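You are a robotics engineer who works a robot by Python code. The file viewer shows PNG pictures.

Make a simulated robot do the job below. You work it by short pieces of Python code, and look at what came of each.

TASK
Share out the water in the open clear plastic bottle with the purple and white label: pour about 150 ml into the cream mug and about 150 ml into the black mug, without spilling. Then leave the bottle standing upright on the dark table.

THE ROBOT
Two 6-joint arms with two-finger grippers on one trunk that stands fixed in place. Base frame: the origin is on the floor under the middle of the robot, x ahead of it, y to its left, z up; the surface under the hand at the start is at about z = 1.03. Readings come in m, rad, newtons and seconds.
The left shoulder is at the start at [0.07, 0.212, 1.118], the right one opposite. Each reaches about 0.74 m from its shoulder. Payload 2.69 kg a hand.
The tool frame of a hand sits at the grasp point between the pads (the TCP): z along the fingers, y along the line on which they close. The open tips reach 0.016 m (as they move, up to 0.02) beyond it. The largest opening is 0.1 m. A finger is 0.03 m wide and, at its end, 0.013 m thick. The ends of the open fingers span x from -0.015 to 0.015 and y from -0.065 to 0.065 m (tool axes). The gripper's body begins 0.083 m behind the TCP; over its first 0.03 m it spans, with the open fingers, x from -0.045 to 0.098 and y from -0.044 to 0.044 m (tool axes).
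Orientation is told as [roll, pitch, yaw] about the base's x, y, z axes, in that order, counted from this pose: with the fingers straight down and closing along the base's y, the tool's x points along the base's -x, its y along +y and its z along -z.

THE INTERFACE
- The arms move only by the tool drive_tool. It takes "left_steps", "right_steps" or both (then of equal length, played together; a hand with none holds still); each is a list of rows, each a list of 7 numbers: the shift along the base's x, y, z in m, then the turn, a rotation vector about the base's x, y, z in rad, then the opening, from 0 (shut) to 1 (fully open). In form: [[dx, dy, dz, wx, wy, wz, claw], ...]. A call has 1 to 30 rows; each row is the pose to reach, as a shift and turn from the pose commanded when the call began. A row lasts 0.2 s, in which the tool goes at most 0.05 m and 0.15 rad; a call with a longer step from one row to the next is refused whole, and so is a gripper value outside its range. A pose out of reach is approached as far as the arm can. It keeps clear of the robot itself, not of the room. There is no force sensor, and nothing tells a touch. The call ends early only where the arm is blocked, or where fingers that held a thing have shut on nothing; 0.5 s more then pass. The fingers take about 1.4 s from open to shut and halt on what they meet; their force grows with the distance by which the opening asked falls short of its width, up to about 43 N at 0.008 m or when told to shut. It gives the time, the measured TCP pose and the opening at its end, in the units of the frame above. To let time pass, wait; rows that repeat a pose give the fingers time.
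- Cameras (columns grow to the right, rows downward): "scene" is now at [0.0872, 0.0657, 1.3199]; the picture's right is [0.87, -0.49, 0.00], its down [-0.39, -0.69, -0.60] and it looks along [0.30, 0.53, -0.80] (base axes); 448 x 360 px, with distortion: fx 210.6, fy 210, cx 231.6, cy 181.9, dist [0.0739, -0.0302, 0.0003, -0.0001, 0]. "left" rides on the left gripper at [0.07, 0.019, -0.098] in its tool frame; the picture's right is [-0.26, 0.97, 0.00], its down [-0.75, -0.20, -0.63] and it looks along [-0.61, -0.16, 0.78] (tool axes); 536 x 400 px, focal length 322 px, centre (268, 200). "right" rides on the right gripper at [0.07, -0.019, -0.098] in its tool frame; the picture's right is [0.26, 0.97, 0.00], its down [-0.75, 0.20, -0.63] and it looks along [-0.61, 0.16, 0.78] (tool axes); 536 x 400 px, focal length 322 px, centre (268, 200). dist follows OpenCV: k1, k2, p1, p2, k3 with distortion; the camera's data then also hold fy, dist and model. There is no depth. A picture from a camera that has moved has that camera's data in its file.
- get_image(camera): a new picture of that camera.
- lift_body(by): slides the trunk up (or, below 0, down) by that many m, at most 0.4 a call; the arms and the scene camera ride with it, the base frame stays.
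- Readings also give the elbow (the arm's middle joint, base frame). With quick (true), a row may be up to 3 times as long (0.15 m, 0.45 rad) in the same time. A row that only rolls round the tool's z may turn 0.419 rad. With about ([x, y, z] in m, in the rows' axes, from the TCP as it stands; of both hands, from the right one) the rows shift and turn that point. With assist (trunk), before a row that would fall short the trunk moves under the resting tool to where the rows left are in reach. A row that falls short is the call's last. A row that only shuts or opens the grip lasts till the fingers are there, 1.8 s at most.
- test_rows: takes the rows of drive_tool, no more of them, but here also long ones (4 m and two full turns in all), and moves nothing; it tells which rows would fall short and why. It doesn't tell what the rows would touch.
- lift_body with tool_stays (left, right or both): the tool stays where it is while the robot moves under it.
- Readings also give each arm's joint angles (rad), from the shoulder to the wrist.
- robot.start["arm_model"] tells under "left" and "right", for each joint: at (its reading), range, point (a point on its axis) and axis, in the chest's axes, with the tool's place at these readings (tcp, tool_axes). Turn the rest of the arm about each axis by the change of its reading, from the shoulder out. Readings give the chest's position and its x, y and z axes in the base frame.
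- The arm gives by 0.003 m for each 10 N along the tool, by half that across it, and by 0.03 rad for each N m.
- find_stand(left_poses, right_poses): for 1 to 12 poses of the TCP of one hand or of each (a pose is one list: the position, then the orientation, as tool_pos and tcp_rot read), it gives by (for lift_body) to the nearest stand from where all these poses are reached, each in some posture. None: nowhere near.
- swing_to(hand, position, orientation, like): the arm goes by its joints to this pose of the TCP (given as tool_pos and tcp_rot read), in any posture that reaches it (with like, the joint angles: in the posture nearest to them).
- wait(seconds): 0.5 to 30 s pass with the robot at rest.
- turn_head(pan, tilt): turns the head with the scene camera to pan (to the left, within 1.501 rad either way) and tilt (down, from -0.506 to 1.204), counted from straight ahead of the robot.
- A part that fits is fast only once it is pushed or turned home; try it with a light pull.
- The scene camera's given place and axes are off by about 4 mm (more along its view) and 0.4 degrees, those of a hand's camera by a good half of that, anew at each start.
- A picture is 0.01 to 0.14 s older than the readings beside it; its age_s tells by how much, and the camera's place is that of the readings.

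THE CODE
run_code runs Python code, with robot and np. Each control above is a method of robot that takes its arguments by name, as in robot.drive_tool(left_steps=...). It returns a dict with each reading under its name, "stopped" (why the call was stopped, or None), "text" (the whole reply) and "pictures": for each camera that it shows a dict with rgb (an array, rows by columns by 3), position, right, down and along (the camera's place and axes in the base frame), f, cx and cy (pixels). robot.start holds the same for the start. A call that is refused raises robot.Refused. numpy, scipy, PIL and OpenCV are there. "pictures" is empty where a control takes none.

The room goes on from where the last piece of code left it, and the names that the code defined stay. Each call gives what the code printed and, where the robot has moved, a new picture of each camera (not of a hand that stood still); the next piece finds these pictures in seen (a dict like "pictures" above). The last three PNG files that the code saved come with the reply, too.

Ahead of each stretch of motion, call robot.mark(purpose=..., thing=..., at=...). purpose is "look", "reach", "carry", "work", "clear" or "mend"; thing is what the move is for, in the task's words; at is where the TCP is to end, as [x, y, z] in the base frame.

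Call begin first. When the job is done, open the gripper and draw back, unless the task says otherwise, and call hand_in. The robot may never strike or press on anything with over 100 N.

Request:
begin()

```text
The code runs in /workdir/runs/start0.
clock: 0.0
left_tool_pos: [0.2379, 0.6975, 1.0057]
left_tcp_rot: [0.0, -0.001, 0.001]
left_finger_gap: 0.1001
left_joint angles: [0.01, 1.777, 0.0, 0.934, 1.731, -1.7, -0.625]
left_elbow: [0.0995, 0.4926, 1.1775]
right_tool_pos: [0.5254, 0.0373, 1.1019]
right_tcp_rot: [0.001, 0.0, 0.002]
right_finger_gap: 0.1005
right_joint angles: [1.986, 0.047, 0.0, 0.042, -2.724, 1.911, -2.744]
right_elbow: [0.3324, -0.0944, 1.2561]
trunk travel left (down, up): [-0.675, 0.265]
chest position: [0.001, -0.0003, 1.1181]
chest axes: [[1.0, 0.0004, -0.0001], [-0.0004, 1.0, -0.0003], [0.0001, 0.0003, 1.0]]
head pan, tilt: [1.054, 0.922]
at 0 s; pictures: scene, right, left
```

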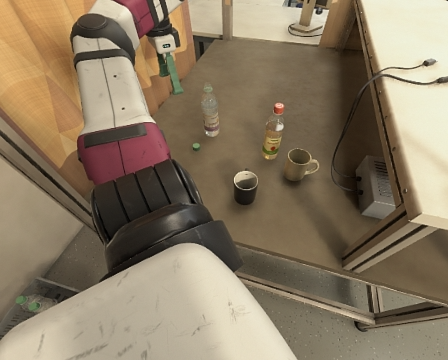

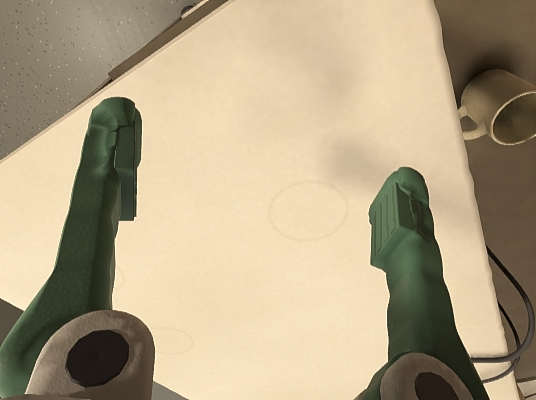

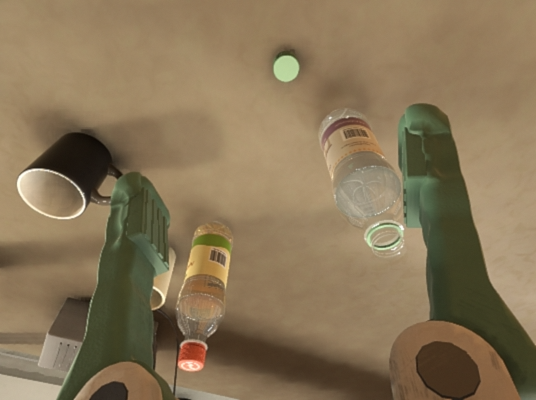

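```python
from PIL import Image
import cv2, json
S=robot.start
for k,v in S.items():
    if k not in('pictures','text'): print(k,v)
for c,p in S['pictures'].items():
    print(c,{k:v for k,v in p.items() if k!='rgb'})
def up(p,name,box=None,s=3):
    im=Image.fromarray(np.asarray(p['rgb']).astype(np.uint8))
    if box: im=im.crop(box)
    im=im.resize((im.width*s,im.height*s),Image.BICUBIC); im.save(name)
up(S['pictures']['scene'],'s.png')
up(S['pictures']['left'],'l.png')
up(S['pictures']['scene'],'s2.png',(170,70,340,220),7)
```

```text
stopped None
clock 0.0
left_tool_pos [0.2379, 0.6975, 1.0057]
left_tcp_rot [0.0, -0.001, 0.001]
left_finger_gap 0.1001
left_joint angles [0.01, 1.777, 0.0, 0.934, 1.731, -1.7, -0.625]
left_elbow [0.0995, 0.4926, 1.1775]
right_tool_pos [0.5254, 0.0373, 1.1019]
right_tcp_rot [0.001, 0.0, 0.002]
right_finger_gap 0.1005
right_joint angles [1.986, 0.047, 0.0, 0.042, -2.724, 1.911, -2.744]
right_elbow [0.3324, -0.0944, 1.2561]
trunk travel left (down, up) [-0.675, 0.265]
chest position [0.001, -0.0003, 1.1181]
chest axes [[1.0, 0.0004, -0.0001], [-0.0004, 1.0, -0.0003], [0.0001, 0.0003, 1.0]]
head pan, tilt [1.054, 0.922]
arm_model {'left': {'at': [0.0103, 1.77587, 0.0, 0.93427, 1.73049, -1.6996, -0.6243], 'range': [[-1.15192, 2.96706], [-0.40143, 2.56563], [0.0, 0.0], [0.03491, 2.51327], [-2.86234, 2.86234], [-2.00713, 2.00713], [-3.00197, 3.00197]], 'point': [[0.0698, 0.1477, 0.0001], [0.07, 0.2119, 0.0001], [0.0701, 0.2964, 0.0177], [0.0978, 0.4934, 0.0591], [0.1421, 0.5588, 0.0732], [0.2376, 0.6977, 0.0939], [0.2376, 0.6978, 0.0389]], 'axis': [[0.0, -0.9553, -0.2958], [0.9999, -0.003, 0.01], [0.0, 0.0, 0.0], [0.0104, 0.204, -0.9789], [-0.8046, -0.5795, -0.1293], [0.5845, -0.8114, -0.0003], [-0.0005, -0.0008, 1.0]], 'slides': [False, False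, False, False, False, False, False], 'tcp': [0.2377, 0.6979, -0.1111], 'tool_axes': [[-1.0, 0.0, -0.0005], [0.0, 1.0, 0.0008], [0.0005, 0.0008, -1.0]]}, 'right': {'at': [1.98531, 0.0473, 0.0, 0.04119, -2.72394, 1.91166, -2.74453], 'range': [[-1.15192, 2.96706], [-0.40143, 2.56563], [0.0, 0.0], [0.03491, 2.51327], [-2.86234, 2.86234], [-2.00713, 2.00713], [-3.00197, 3.00197]], 'point': [[0.0698, -0.1483, 0.0], [0.0872, -0.2047, 0.0255], [0.1637, -0.1742, 0.0512], [0.331, -0.0954, 0.1355], [0.4086, -0.075, 0.137], [0.5256, 0.0358, 0.1906], [0.5256, 0.0359, 0.1356]], 'axis': [[0.0, -0.9554, 0.2952], [0.4029, -0.2702, -0.8744], [0.0, 0.0, 0.0], [0.2287, -0.8954, 0.3821], [0.8689, 0.3648, 0.3347], [-0.3872, 0.922, 0.0002], [0.0002, 0.0003, -1.0]], 'slides': [False, False, False, False, False, False, False], 'tcp': [0.5256, 0.0359, -0.0144], 'tool_axes': [[-1.0, -0.0005, -0.0002], [-0.0005, 1.0, 0.0003], [0.0002, 0.0003, -1.0]]}}
scene {'position': array([0.0872, 0.0657, 1.3199]), 'right': array([ 0.87 , -0.493,  0.   ]), 'down': array([-0.393 , -0.6935, -0.6038]), 'along': array([ 0.2977,  0.5253, -0.7971]), 'f': 210.6, 'cx': 231.6, 'cy': 181.9, 'fy': 210.0, 'dist': array([ 0.0739, -0.0302,  0.0003, -0.0001,  0.    ]), 'model': 'radial', 'age_s': 0.039}
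right {'position': array([0.4548, 0.0176, 1.2007]), 'right': array([-2.582e-01,  9.661e-01, -4.000e-04]), 'down': array([0.7506, 0.2009, 0.6295]), 'along': array([ 0.6082,  0.1622, -0.777 ]), 'f': 322.4, 'cx': 268.0, 'cy': 200.0, 'age_s': 0.033}
left {'position': array([0.1677, 0.7163, 1.1046]), 'right': array([ 0.2585,  0.9661, -0.0011]), 'down': array([ 0.7509, -0.2001,  0.6294]), 'along': array([ 0.6077, -0.1635, -0.7772]), 'f': 322.4, 'cx': 268.0, 'cy': 200.0, 'age_s': 0.039}
at 0 s; pictures: s.png, l.png, s2.png
```

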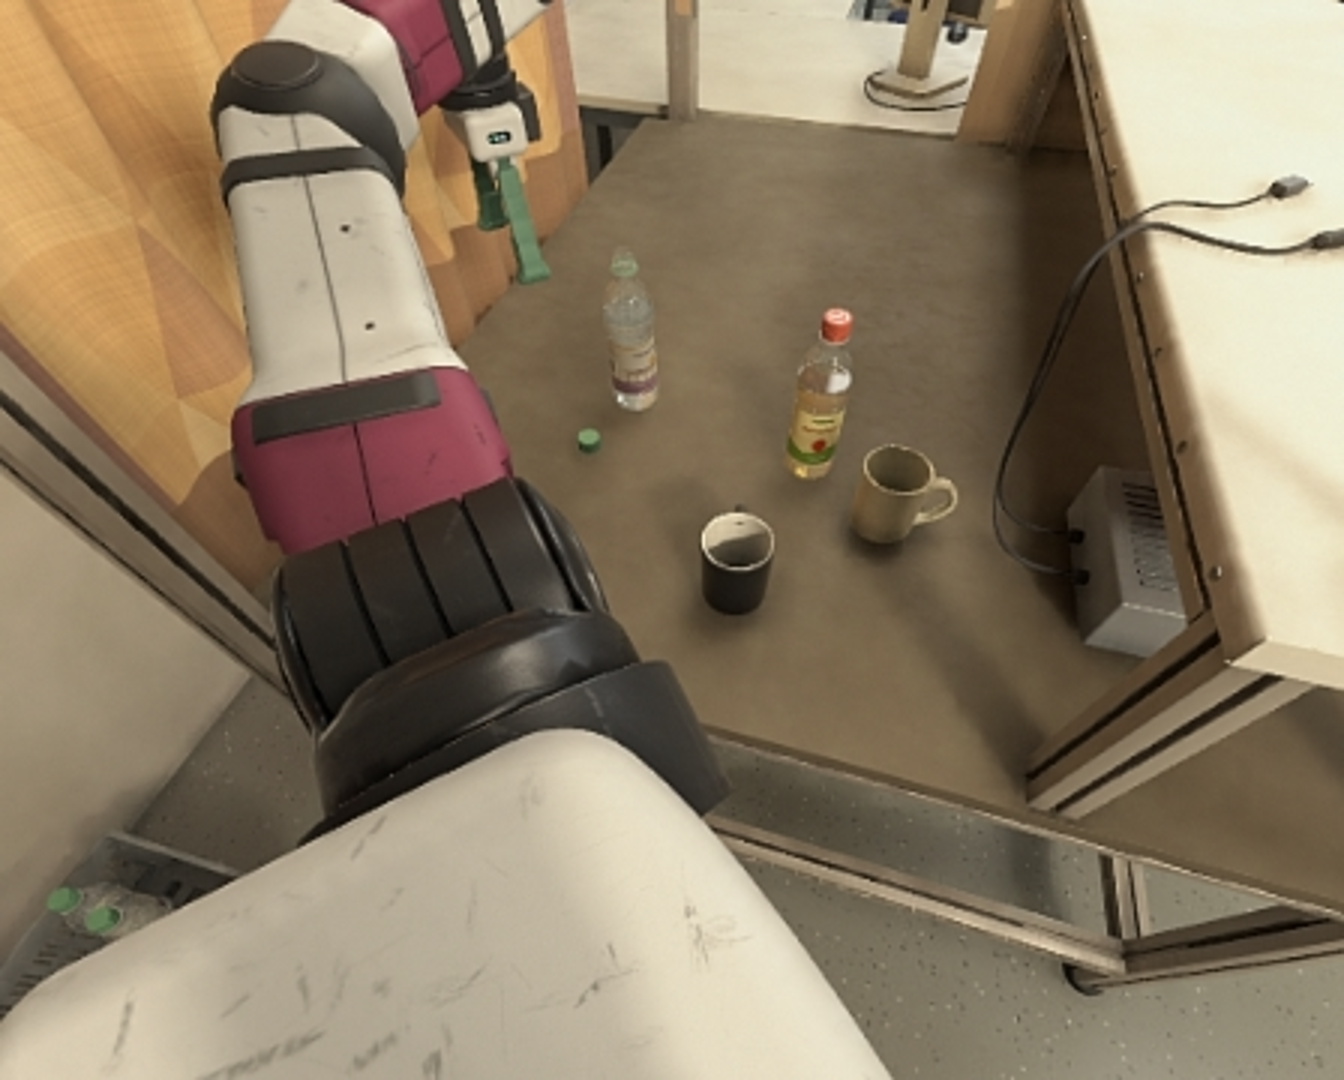

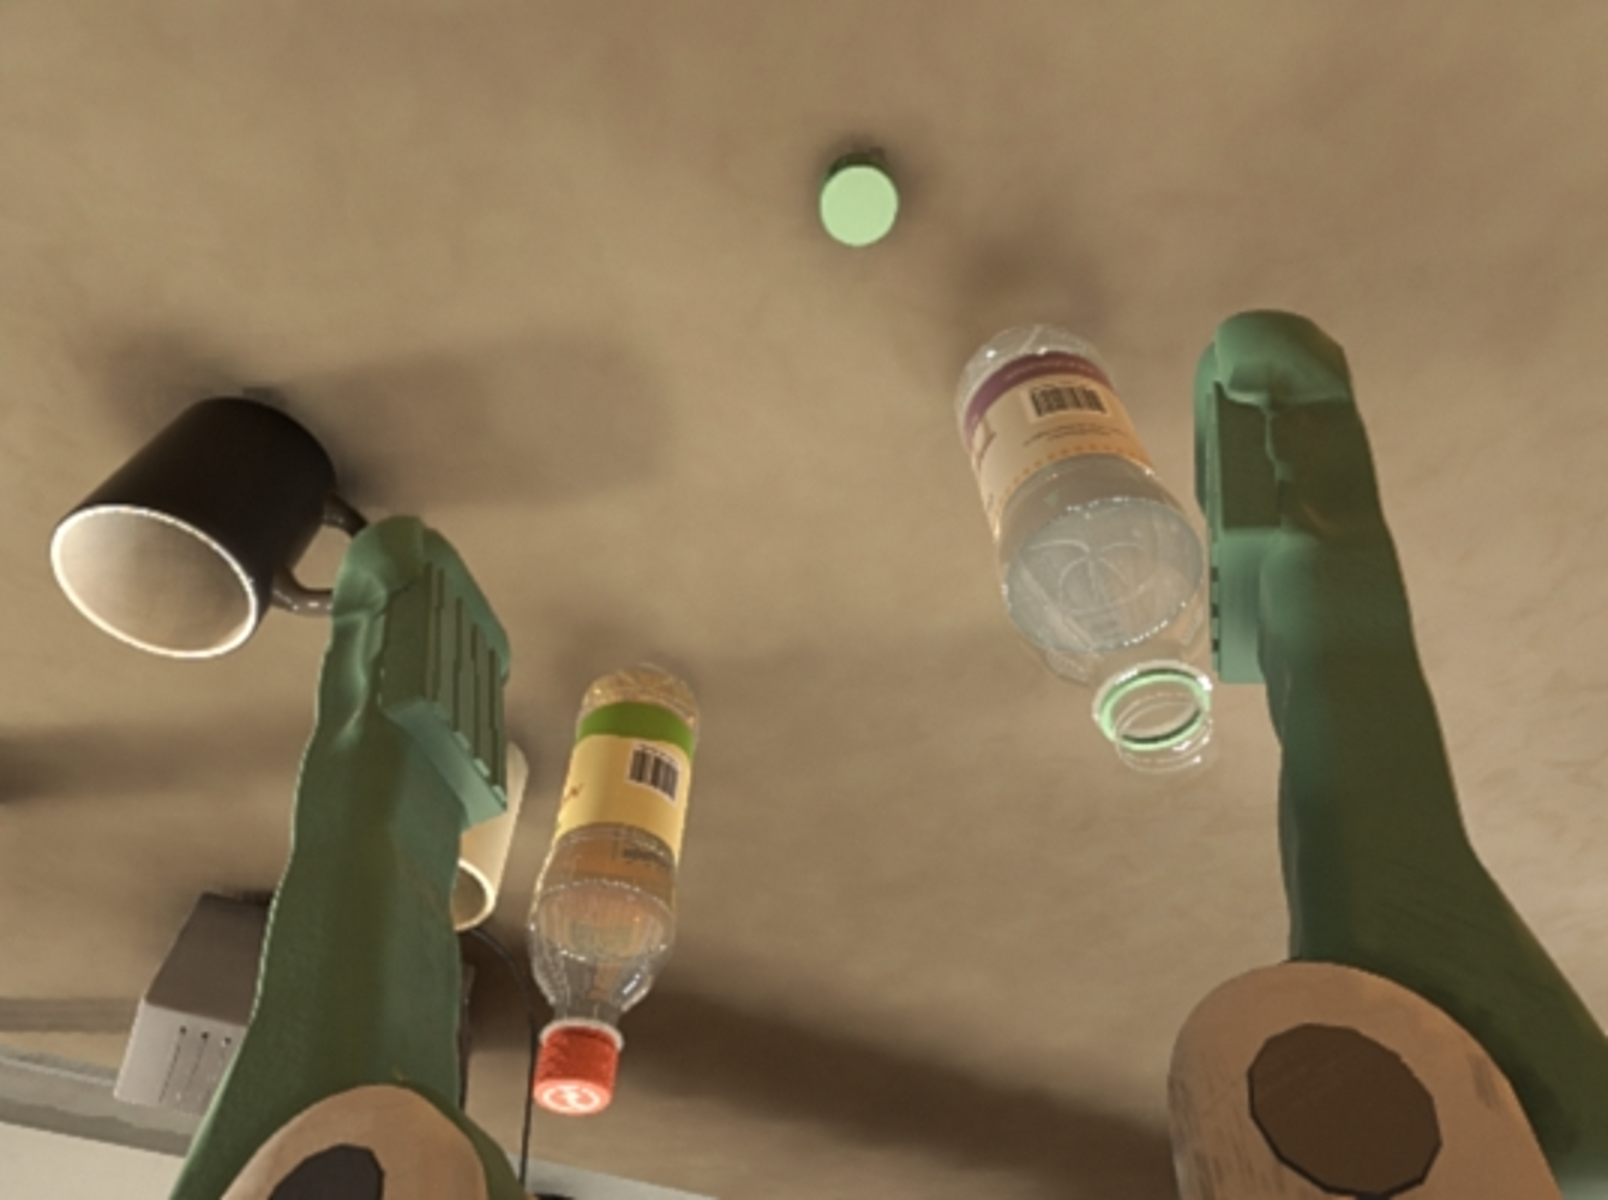

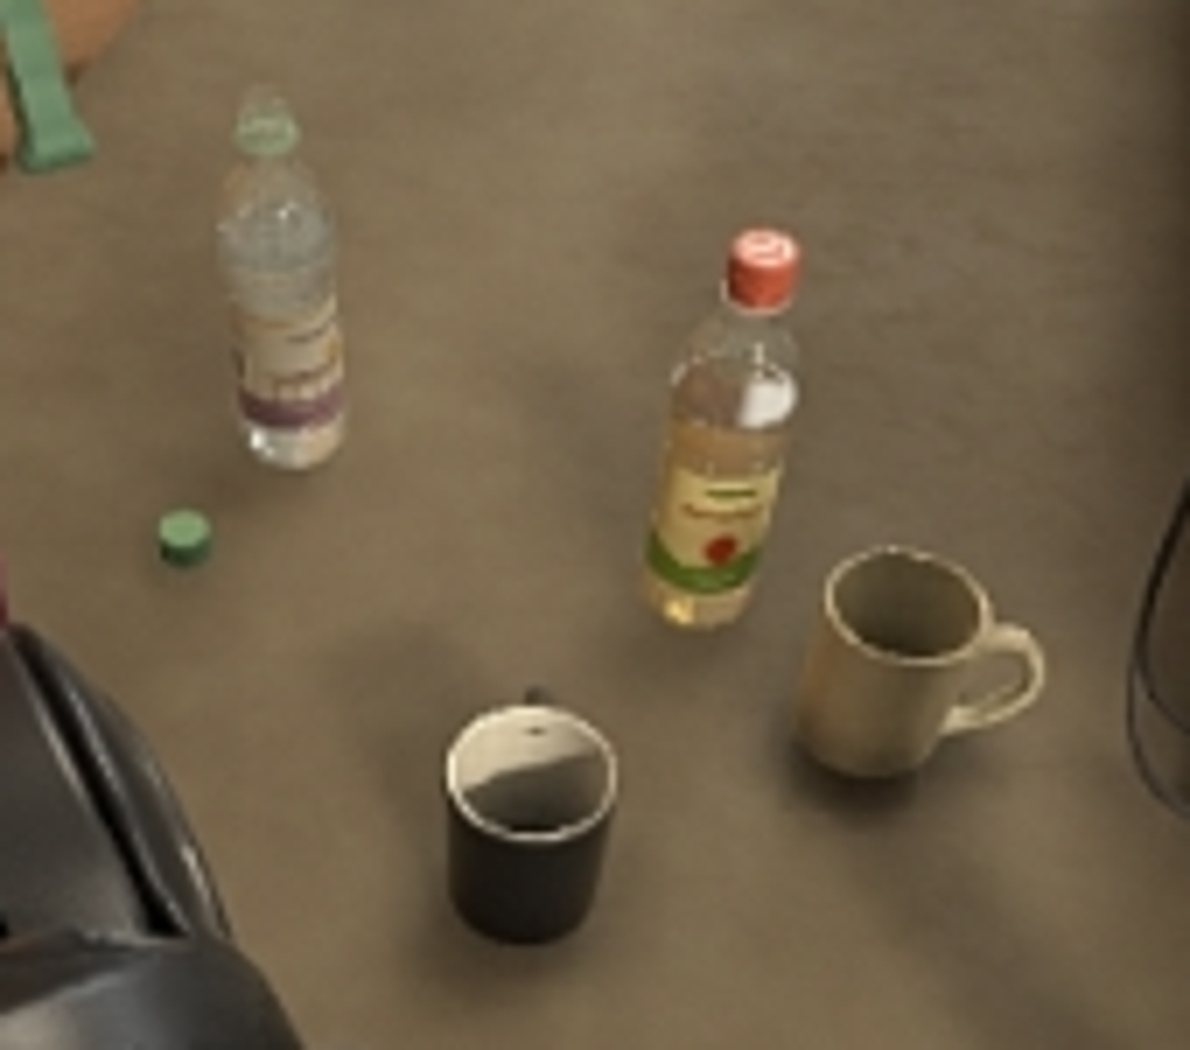

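```python
from scipy.optimize import least_squares
from scipy.spatial.transform import Rotation as Rot
def Rc(p): return np.array([p['right'],p['down'],p['along']],float)
def KD(p):
    return np.array([[p['f'],0,p['cx']],[0,p.get('fy',p['f']),p['cy']],[0,0,1.]]), np.array(p.get('dist',np.zeros(5)),float)
def ray(p,uv):
    K,D=KD(p)
    n=cv2.undistortPoints(np.array([[uv]],float),K,D)[0,0]
    d=Rc(p).T@np.array([n[0],n[1],1]); return np.array(p['position'],float),d/np.linalg.norm(d)
def proj(p,X):
    K,D=KD(p); X=np.atleast_2d(X); Y=(X-np.array(p['position']))@Rc(p).T
    return cv2.projectPoints(Y.reshape(-1,1,3),np.zeros(3),np.zeros(3),K,D)[0].reshape(-1,2)
def tri(*obs):
    A=np.zeros((3,3));b=np.zeros(3)
    for p,uv in obs:
        o,d=ray(p,uv);M=np.eye(3)-np.outer(d,d);A+=M;b+=M@o
    X=np.linalg.solve(A,b)
    return X.round(4),[ (proj(p,X)[0]-uv).round(1) for p,uv in obs]
def onz(p,uv,z):
    o,d=ray(p,uv); return o+d*(z-o[2])/d[2]
sc=S['pictures']['scene'];lf=S['pictures']['left'];rt=S['pictures']['right']
s2=lambda u,v:(170+u/7-.5,70+v/7-.5)
l3=lambda u,v:(u/3-.5,v/3-.5)
print('cap',tri((sc,s2(184,528)),(lf,l3(858,205))))
print('redcap',tri((sc,s2(765,247)),(lf,l3(572,1097))))
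print('ring',tri((sc,s2(268,130)),(lf,l3(1153,710))))
print('mouth',tri((sc,s2(266,104)),(lf,l3(1166,738))))
print('black',tri((sc,s2(532,772)),(lf,l3(155,581))))
up(rt,'r.png',(400,0,536,200),6)
up(lf,'l2.png',(300,90,430,270),7)
```

```text
cap (array([0.2824, 0.7055, 0.7153]), [array([ 0.7, -0.4]), array([-0.6, -2.9])])
redcap (array([0.5226, 0.5239, 0.9271]), [array([ 0.5, -1.2]), array([-0.8, -3.3])])
ring (array([0.3823, 0.7602, 0.9067]), [array([ 0.4, -0.9]), array([-1.7, -3.8])])
mouth (array([0.3821, 0.7607, 0.9192]), [array([ 0.3, -0.7]), array([-1.2, -2.8])])
black (array([0.3291, 0.399 , 0.7937]), [array([ 0.7, -0.6]), array([-1. , -2.2])])
at 0 s; pictures: r.png, l2.png
```

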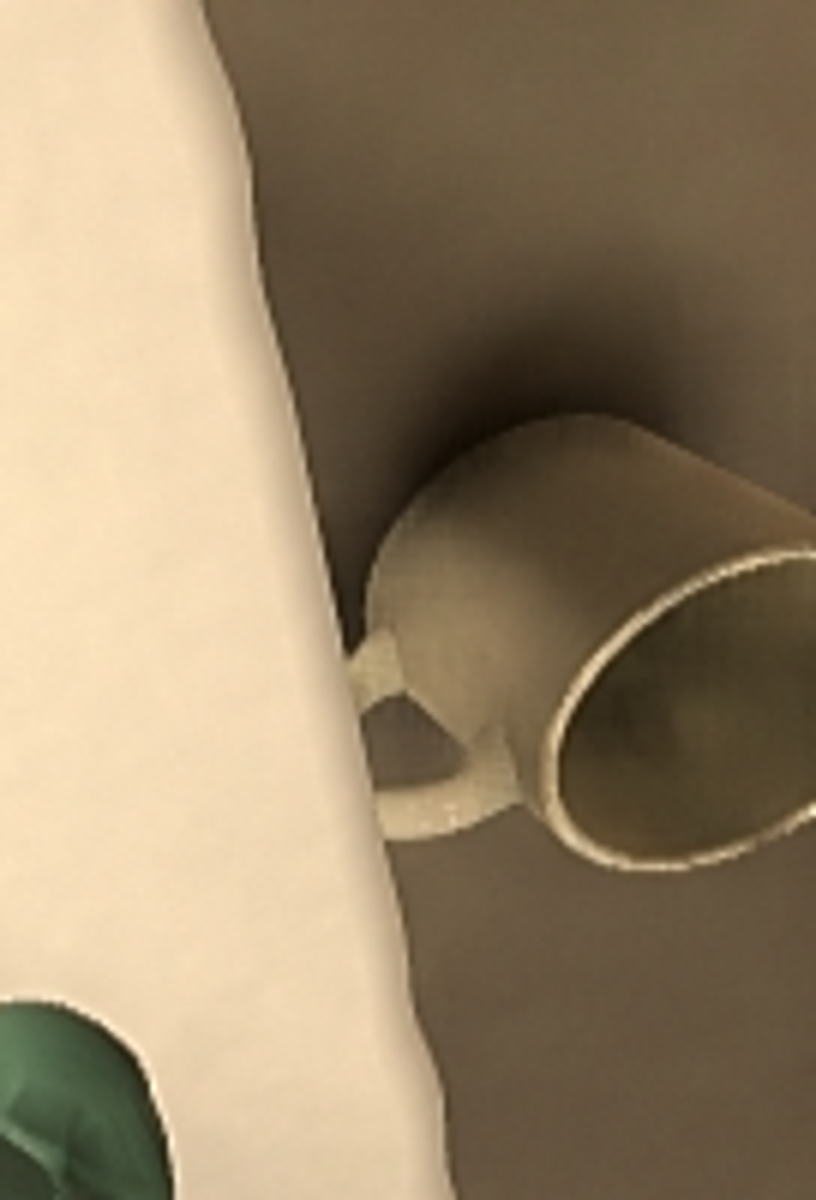

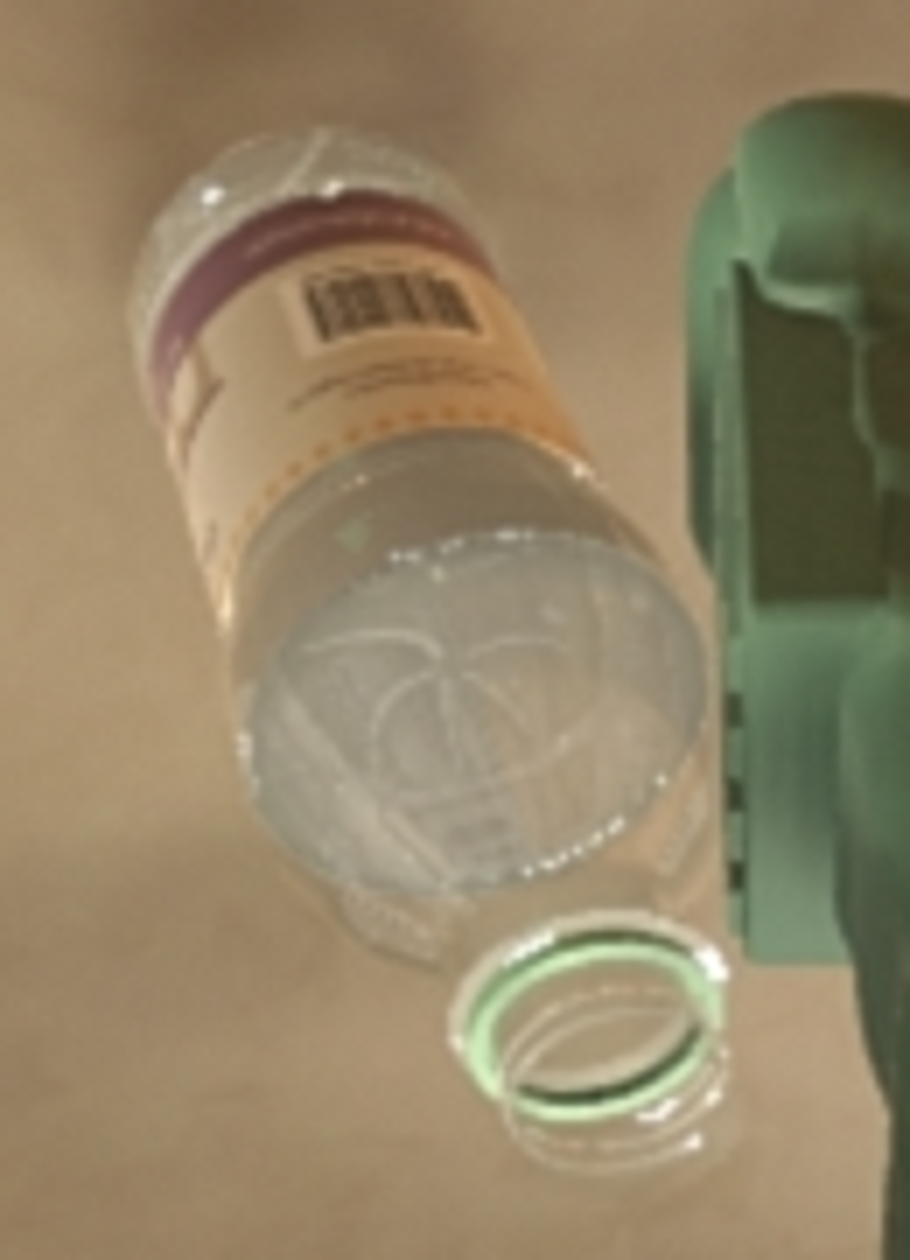

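```python
s3=lambda u,v:(u/3-.5,v/3-.5)
for n,uv in dict(tl_far=(643,120),tl_mid=(545,243),tl_near=(460,345),front1=(705,725),front2=(1340,905),post=(1035,790),box=(1085,645),box2=(1070,510),far=(1010,150)).items():
    print(n,onz(sc,s3(*uv),0.70).round(3))
for n,uv in dict(corner=(1265,643),corner2=(1228,660),far=(1080,0),mid=(1160,300)).items():
    print(n,onz(sc,s3(*uv),1.03).round(3))
for uv in [(433,0),(460,115),(490,260),(515,395),(230,0),(0,160)]: print(onz(rt,uv,1.03).round(3))
def grid(p,name,box,s,curves=(),gain=1.0):
    a=np.clip(np.asarray(p['rgb']).astype(float)*gain,0,255).astype(np.uint8)
    im=np.array(Image.fromarray(a).crop(box).resize(((box[2]-box[0])*s,(box[3]-box[1])*s),Image.BICUBIC))
    for c in curves:
        q=(proj(p,c)+.5-np.array(box[:2]))*s
        for u,v in q:
            if abs(u)<1e4 and abs(v)<1e4: cv2.circle(im,(int(round(u)),int(round(v))),1,(0,255,255),-1)
    Image.fromarray(im).save(name)
grid(sc,'a.png',(225,140,325,215),13)
grid(lf,'b.png',(5,120,125,230),10,gain=1.2)
grid(sc,'c.png',(190,76,232,144),18)
```

```text
tl_far [0.844 1.66  0.7  ]
tl_mid [0.426 1.243 0.7  ]
tl_near [0.191 1.013 0.7  ]
front1 [0.215 0.273 0.7  ]
front2 [ 0.601 -0.117  0.7  ]
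post [0.453 0.07  0.7  ]
box [0.618 0.152 0.7  ]
box2 [0.758 0.293 0.7  ]
far [1.47  1.095 0.7  ]
corner [0.413 0.065 1.03 ]
corner2 [0.388 0.067 1.03 ]
far [1.202 0.869 1.03 ]
mid [0.63 0.29 1.03]
[0.456 0.095 1.03 ]
[0.501 0.141 1.03 ]
[0.602 0.241 1.03 ]
[0.827 0.458 1.03 ]
[0.48  0.006 1.03 ]
[ 0.601 -0.115  1.03 ]
at 0 s; pictures: a.png, b.png, c.png
```

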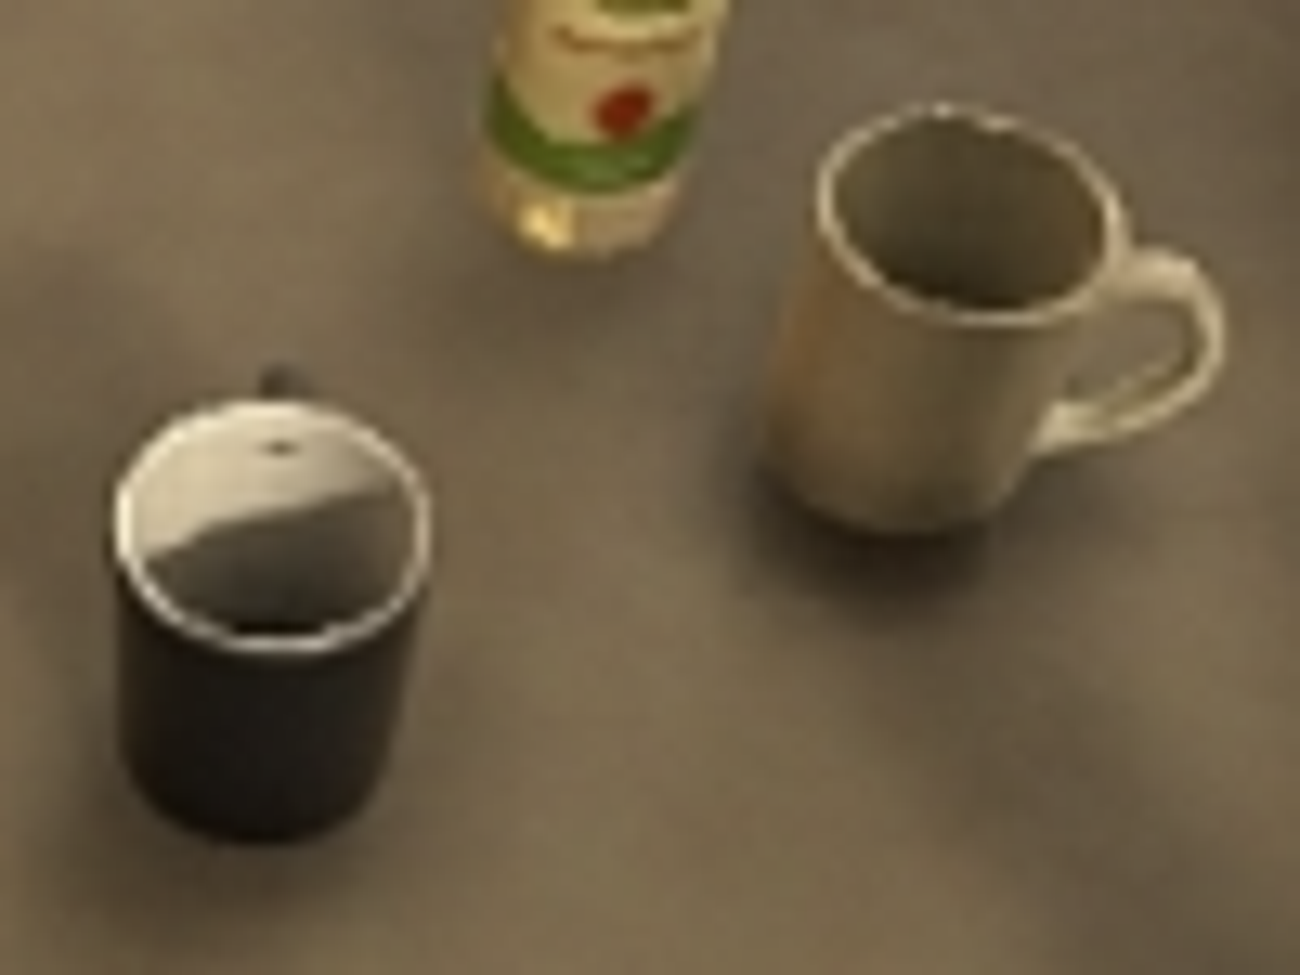

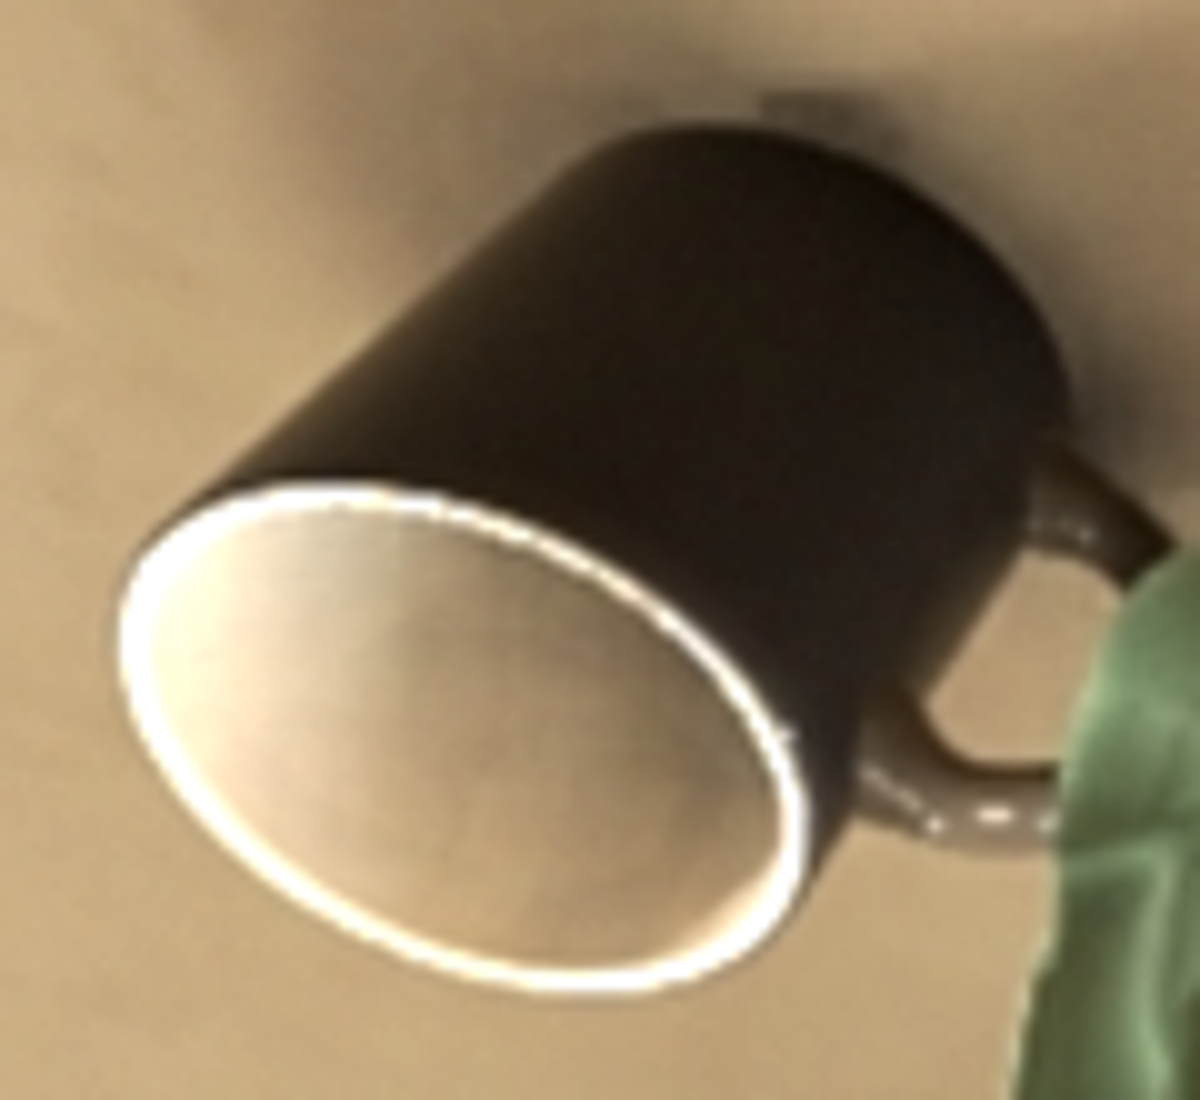

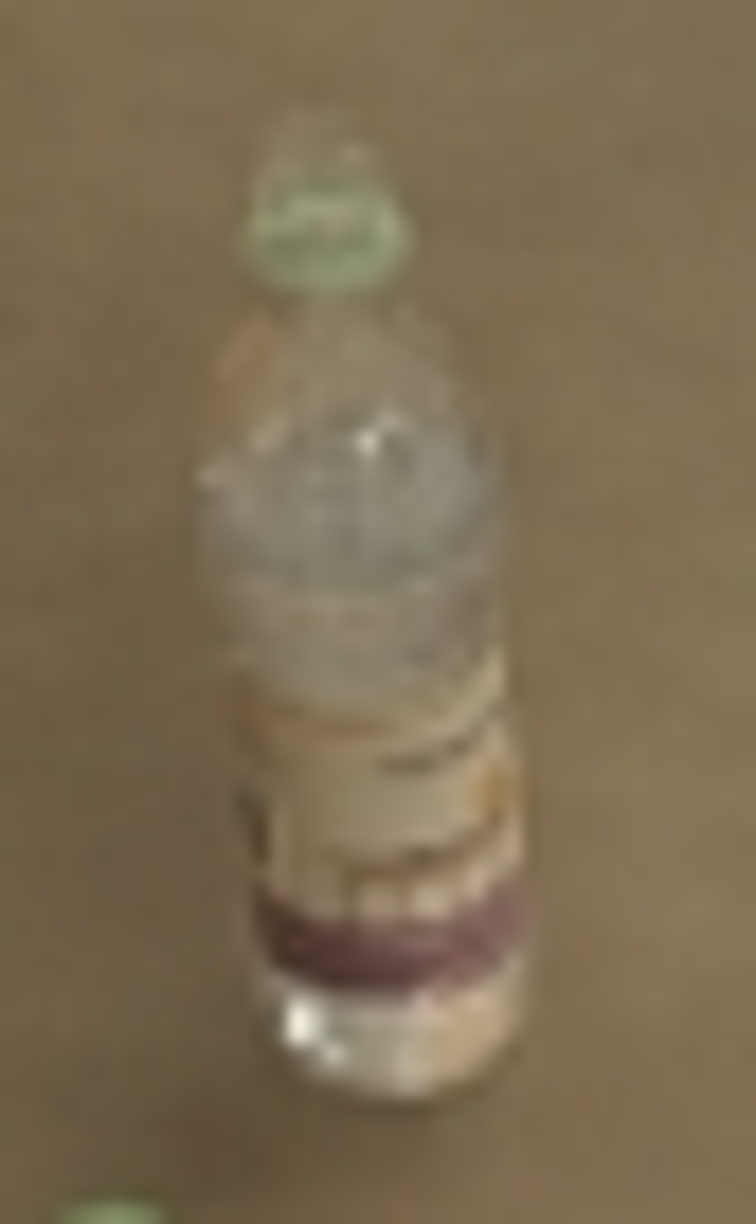

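```python
def px(box,s,pts): return np.array(pts,float)/s-.5+np.array(box[:2])
def circ(x,y,z,r,n=120):
    t=np.linspace(0,2*np.pi,n,endpoint=False); return np.c_[x+r*np.cos(t),y+r*np.sin(t),np.full(n,z)]
def corr(p,c):
    q=dict(p);R=Rc(p);q['position']=np.array(p['position'])+R.T@c[:3]
    R2=Rot.from_rotvec(c[3:]).as_matrix()@R
    q['right'],q['down'],q['along']=R2;return q
def cdist(p,C,pts):
    q=proj(p,C);q2=np.roll(q,-1,0);m=(q+q2)/2
    i=np.argmin(((pts[:,None]-m[None])**2).sum(2),1)
    t=q2[i]-q[i];t/=np.linalg.norm(t,axis=1)[:,None];d=pts-q[i]
    return d[:,0]*t[:,1]-d[:,1]*t[:,0]
A=(225,140);B=(5,120);C=(190,76);L2=(300,90);RR=(400,0)
obs=[ # name, cam, picture, pts, sigma
('brim','scene',sc,px(A,13,[(122,525),(140,465),(195,420),(270,405),(350,422),(405,465),(424,520),(408,580),(360,625),(280,645),(200,628),(145,585)]),.4),
('brim','left',lf,px(B,10,[(135,640),(155,570),(230,512),(330,493),(430,503),(530,537),(630,590),(720,670),(780,760),(795,840),(765,915),(690,965),(580,983),(450,960),(330,905),(230,825),(160,730)]),.6),
('crim','scene',sc,px(A,13,[(825,195),(845,145),(890,116),(940,110),(1000,122),(1065,152),(1105,195),(1114,240),(1095,285),(1050,313),(990,319),(920,303),(860,263)]),.4),
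('crim','right',rt,px(RR,6,[(810,553),(740,568),(670,605),(610,657),(565,720),(550,780),(565,830),(610,860),(670,866),(740,849),(810,812)]),.5),
('crim','left',lf,px((0,0),3,[(462,868),(480,884),(490,903),(482,921),(462,927)]),1),
('ring','left',lf,px(L2,7,[(478,1050),(495,1005),(545,965),(610,948),(670,957),(708,990),(712,1025),(690,1065),(635,1102),(570,1114),(515,1103),(487,1080)]),.6),
('ring','scene',sc,px(C,18,[(255,235),(398,230),(325,182),(330,278)]),.7),
('wat','left',lf,px(L2,7,[(245,748),(275,660),(340,590),(400,555),(510,533),(600,545),(675,600),(706,680),(690,745),(660,782),(610,830),(535,872),(440,895),(340,880),(275,830)]),.7),
('mouth','left',lf,px(L2,7,[(505,1100),(525,1060),(570,1025),(630,1007),(690,1020),(728,1055),(720,1110),(680,1150),(600,1170),(540,1158)]),1.5),
('ltop','left',lf,px(L2,7,[(232,590),(255,535),(300,485),(360,447),(440,427),(510,432),(570,458)]),.7),
('lbot','left',lf,px(L2,7,[(150,370),(165,315),(210,255),(270,212),(350,190),(420,200),(470,235)]),.7),
('lbot','scene',sc,px(C,18,[(275,965),(330,988),(390,995),(460,980),(510,950)]),.5),
('ltop','scene',sc,px(C,18,[(260,675),(320,705),(380,712),(440,692),(485,660)]),.6),
]
pobs=[('cap','scene',sc,np.array(s2(184,528)),.4),('cap','left',lf,np.array(l3(858,205)),.5),('red','scene',sc,np.array(s2(765,247)),.4),('red','left',lf,np.array(l3(572,1097)),.6)]
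P0=dict(bx=.329,by=.399,bz=.794,br=.038,cx=.52,cy=.39,cz=.80,cr=.04,x=.382,y=.76,ringz=.907,ringr=.015,watz=.85,watr=.03,mouthz=.92,mouthr=.013,ltopz=.81,lbotz=.73,lr=.03,capx=.282,capy=.705,capz=.715,redx=.52,redy=.524,redz=.927)
def getc(P,n):
    if n=='brim': return (P['bx'],P['by'],P['bz'],P['br'])
    if n=='crim': return (P['cx'],P['cy'],P['cz'],P['cr'])
    if n in('ltop','lbot','pur'): return (P['x'],P['y'],P[n+'z'],P['lr'])
    return (P['x'],P['y'],P[n+'z'],P[n+'r'])
cams=['scene','left','right']
sig=np.r_[[.003,.003,.005],[.005]*3,[.002]*3,[.003]*3,[.002]*3,[.003]*3]
def fit(P0):
    ks=list(P0)
    def res(v):
        P=dict(zip(ks,v));c=v[len(ks):];CC={n:c[6*i:6*i+6] for i,n in enumerate(cams)}
        r=[c/sig]
        for n,cam,p,pts,s in obs: r.append(cdist(corr(p,CC[cam]),circ(*getc(P,n)),pts)/s)
        for n,cam,p,uv,s in pobs: r.append((proj(corr(p,CC[cam]),[P[n+'x'],P[n+'y'],P[n+'z']])[0]-uv)/s)
        return np.concatenate(r)
    o=least_squares(res,np.r_[list(P0.values()),np.zeros(18)],x_scale=.001)
    sd=np.sqrt(np.diag(np.linalg.pinv(o.jac.T@o.jac)))
    P=dict(zip(ks,o.x));c=o.x[len(ks):];CC={n:c[6*i:6*i+6] for i,n in enumerate(cams)}
    print('chi2',2*o.cost,len(o.fun))
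    print({k:(round(float(P[k]),4),round(float(s),4)) for k,s in zip(ks,sd)});print({k:v.round(4) for k,v in CC.items()})
    return P,CC
P,CC=fit(P0)
scc,lfc,rtc=corr(sc,CC['scene']),corr(lf,CC['left']),corr(rt,CC['right'])
grid(scc,'a.png',(225,140,325,215),13,[circ(*getc(P,'brim')),circ(*getc(P,'crim')),circ(P['bx'],P['by'],.70,P['br']),circ(P['cx'],P['cy'],.70,P['cr'])])
grid(lfc,'b.png',(300,90,430,270),7,[circ(*getc(P,n)) for n in('ring','wat','mouth','ltop','lbot')]+[circ(P['x'],P['y'],.70,P['lr'])])
grid(lfc,'c.png',(5,120,125,230),8,[circ(*getc(P,'brim')),circ(P['bx'],P['by'],.70,P['br'])])
```

```text
chi2 27.085075861942617 149
{'bx': (0.3322, 0.0017), 'by': (0.4, 0.0018), 'bz': (0.7942, 0.0022), 'br': (0.0371, 0.0003), 'cx': (0.5482, 0.0022), 'cy': (0.3972, 0.0019), 'cz': (0.7954, 0.0024), 'cr': (0.0377, 0.0003), 'x': (0.3848, 0.0022), 'y': (0.7612, 0.0022), 'ringz': (0.9081, 0.0023), 'ringr': (0.0142, 0.0002), 'watz': (0.8458, 0.0026), 'watr': (0.0324, 0.0003), 'mouthz': (0.9179, 0.0023), 'mouthr': (0.0135, 0.0005), 'ltopz': (0.8166, 0.0028), 'lbotz': (0.7363, 0.0034), 'lr': (0.0315, 0.0007), 'capx': (0.2839, 0.002), 'capy': (0.7059, 0.0021), 'capz': (0.7172, 0.0037), 'redx': (0.5264, 0.0024), 'redy': (0.5237, 0.002), 'redz': (0.927, 0.0021)}
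{'scene': array([ 0.0015, -0.0015, -0.0038, -0.0025, -0.0039,  0.0012]), 'left': array([-0.0001, -0.0009,  0.001 , -0.0023, -0.0004, -0.0007]), 'right': array([ 0.0004, -0.0001, -0.0007,  0.0001, -0.0011, -0.0002])}
at 0 s; pictures: a.png, b.png, c.png
```

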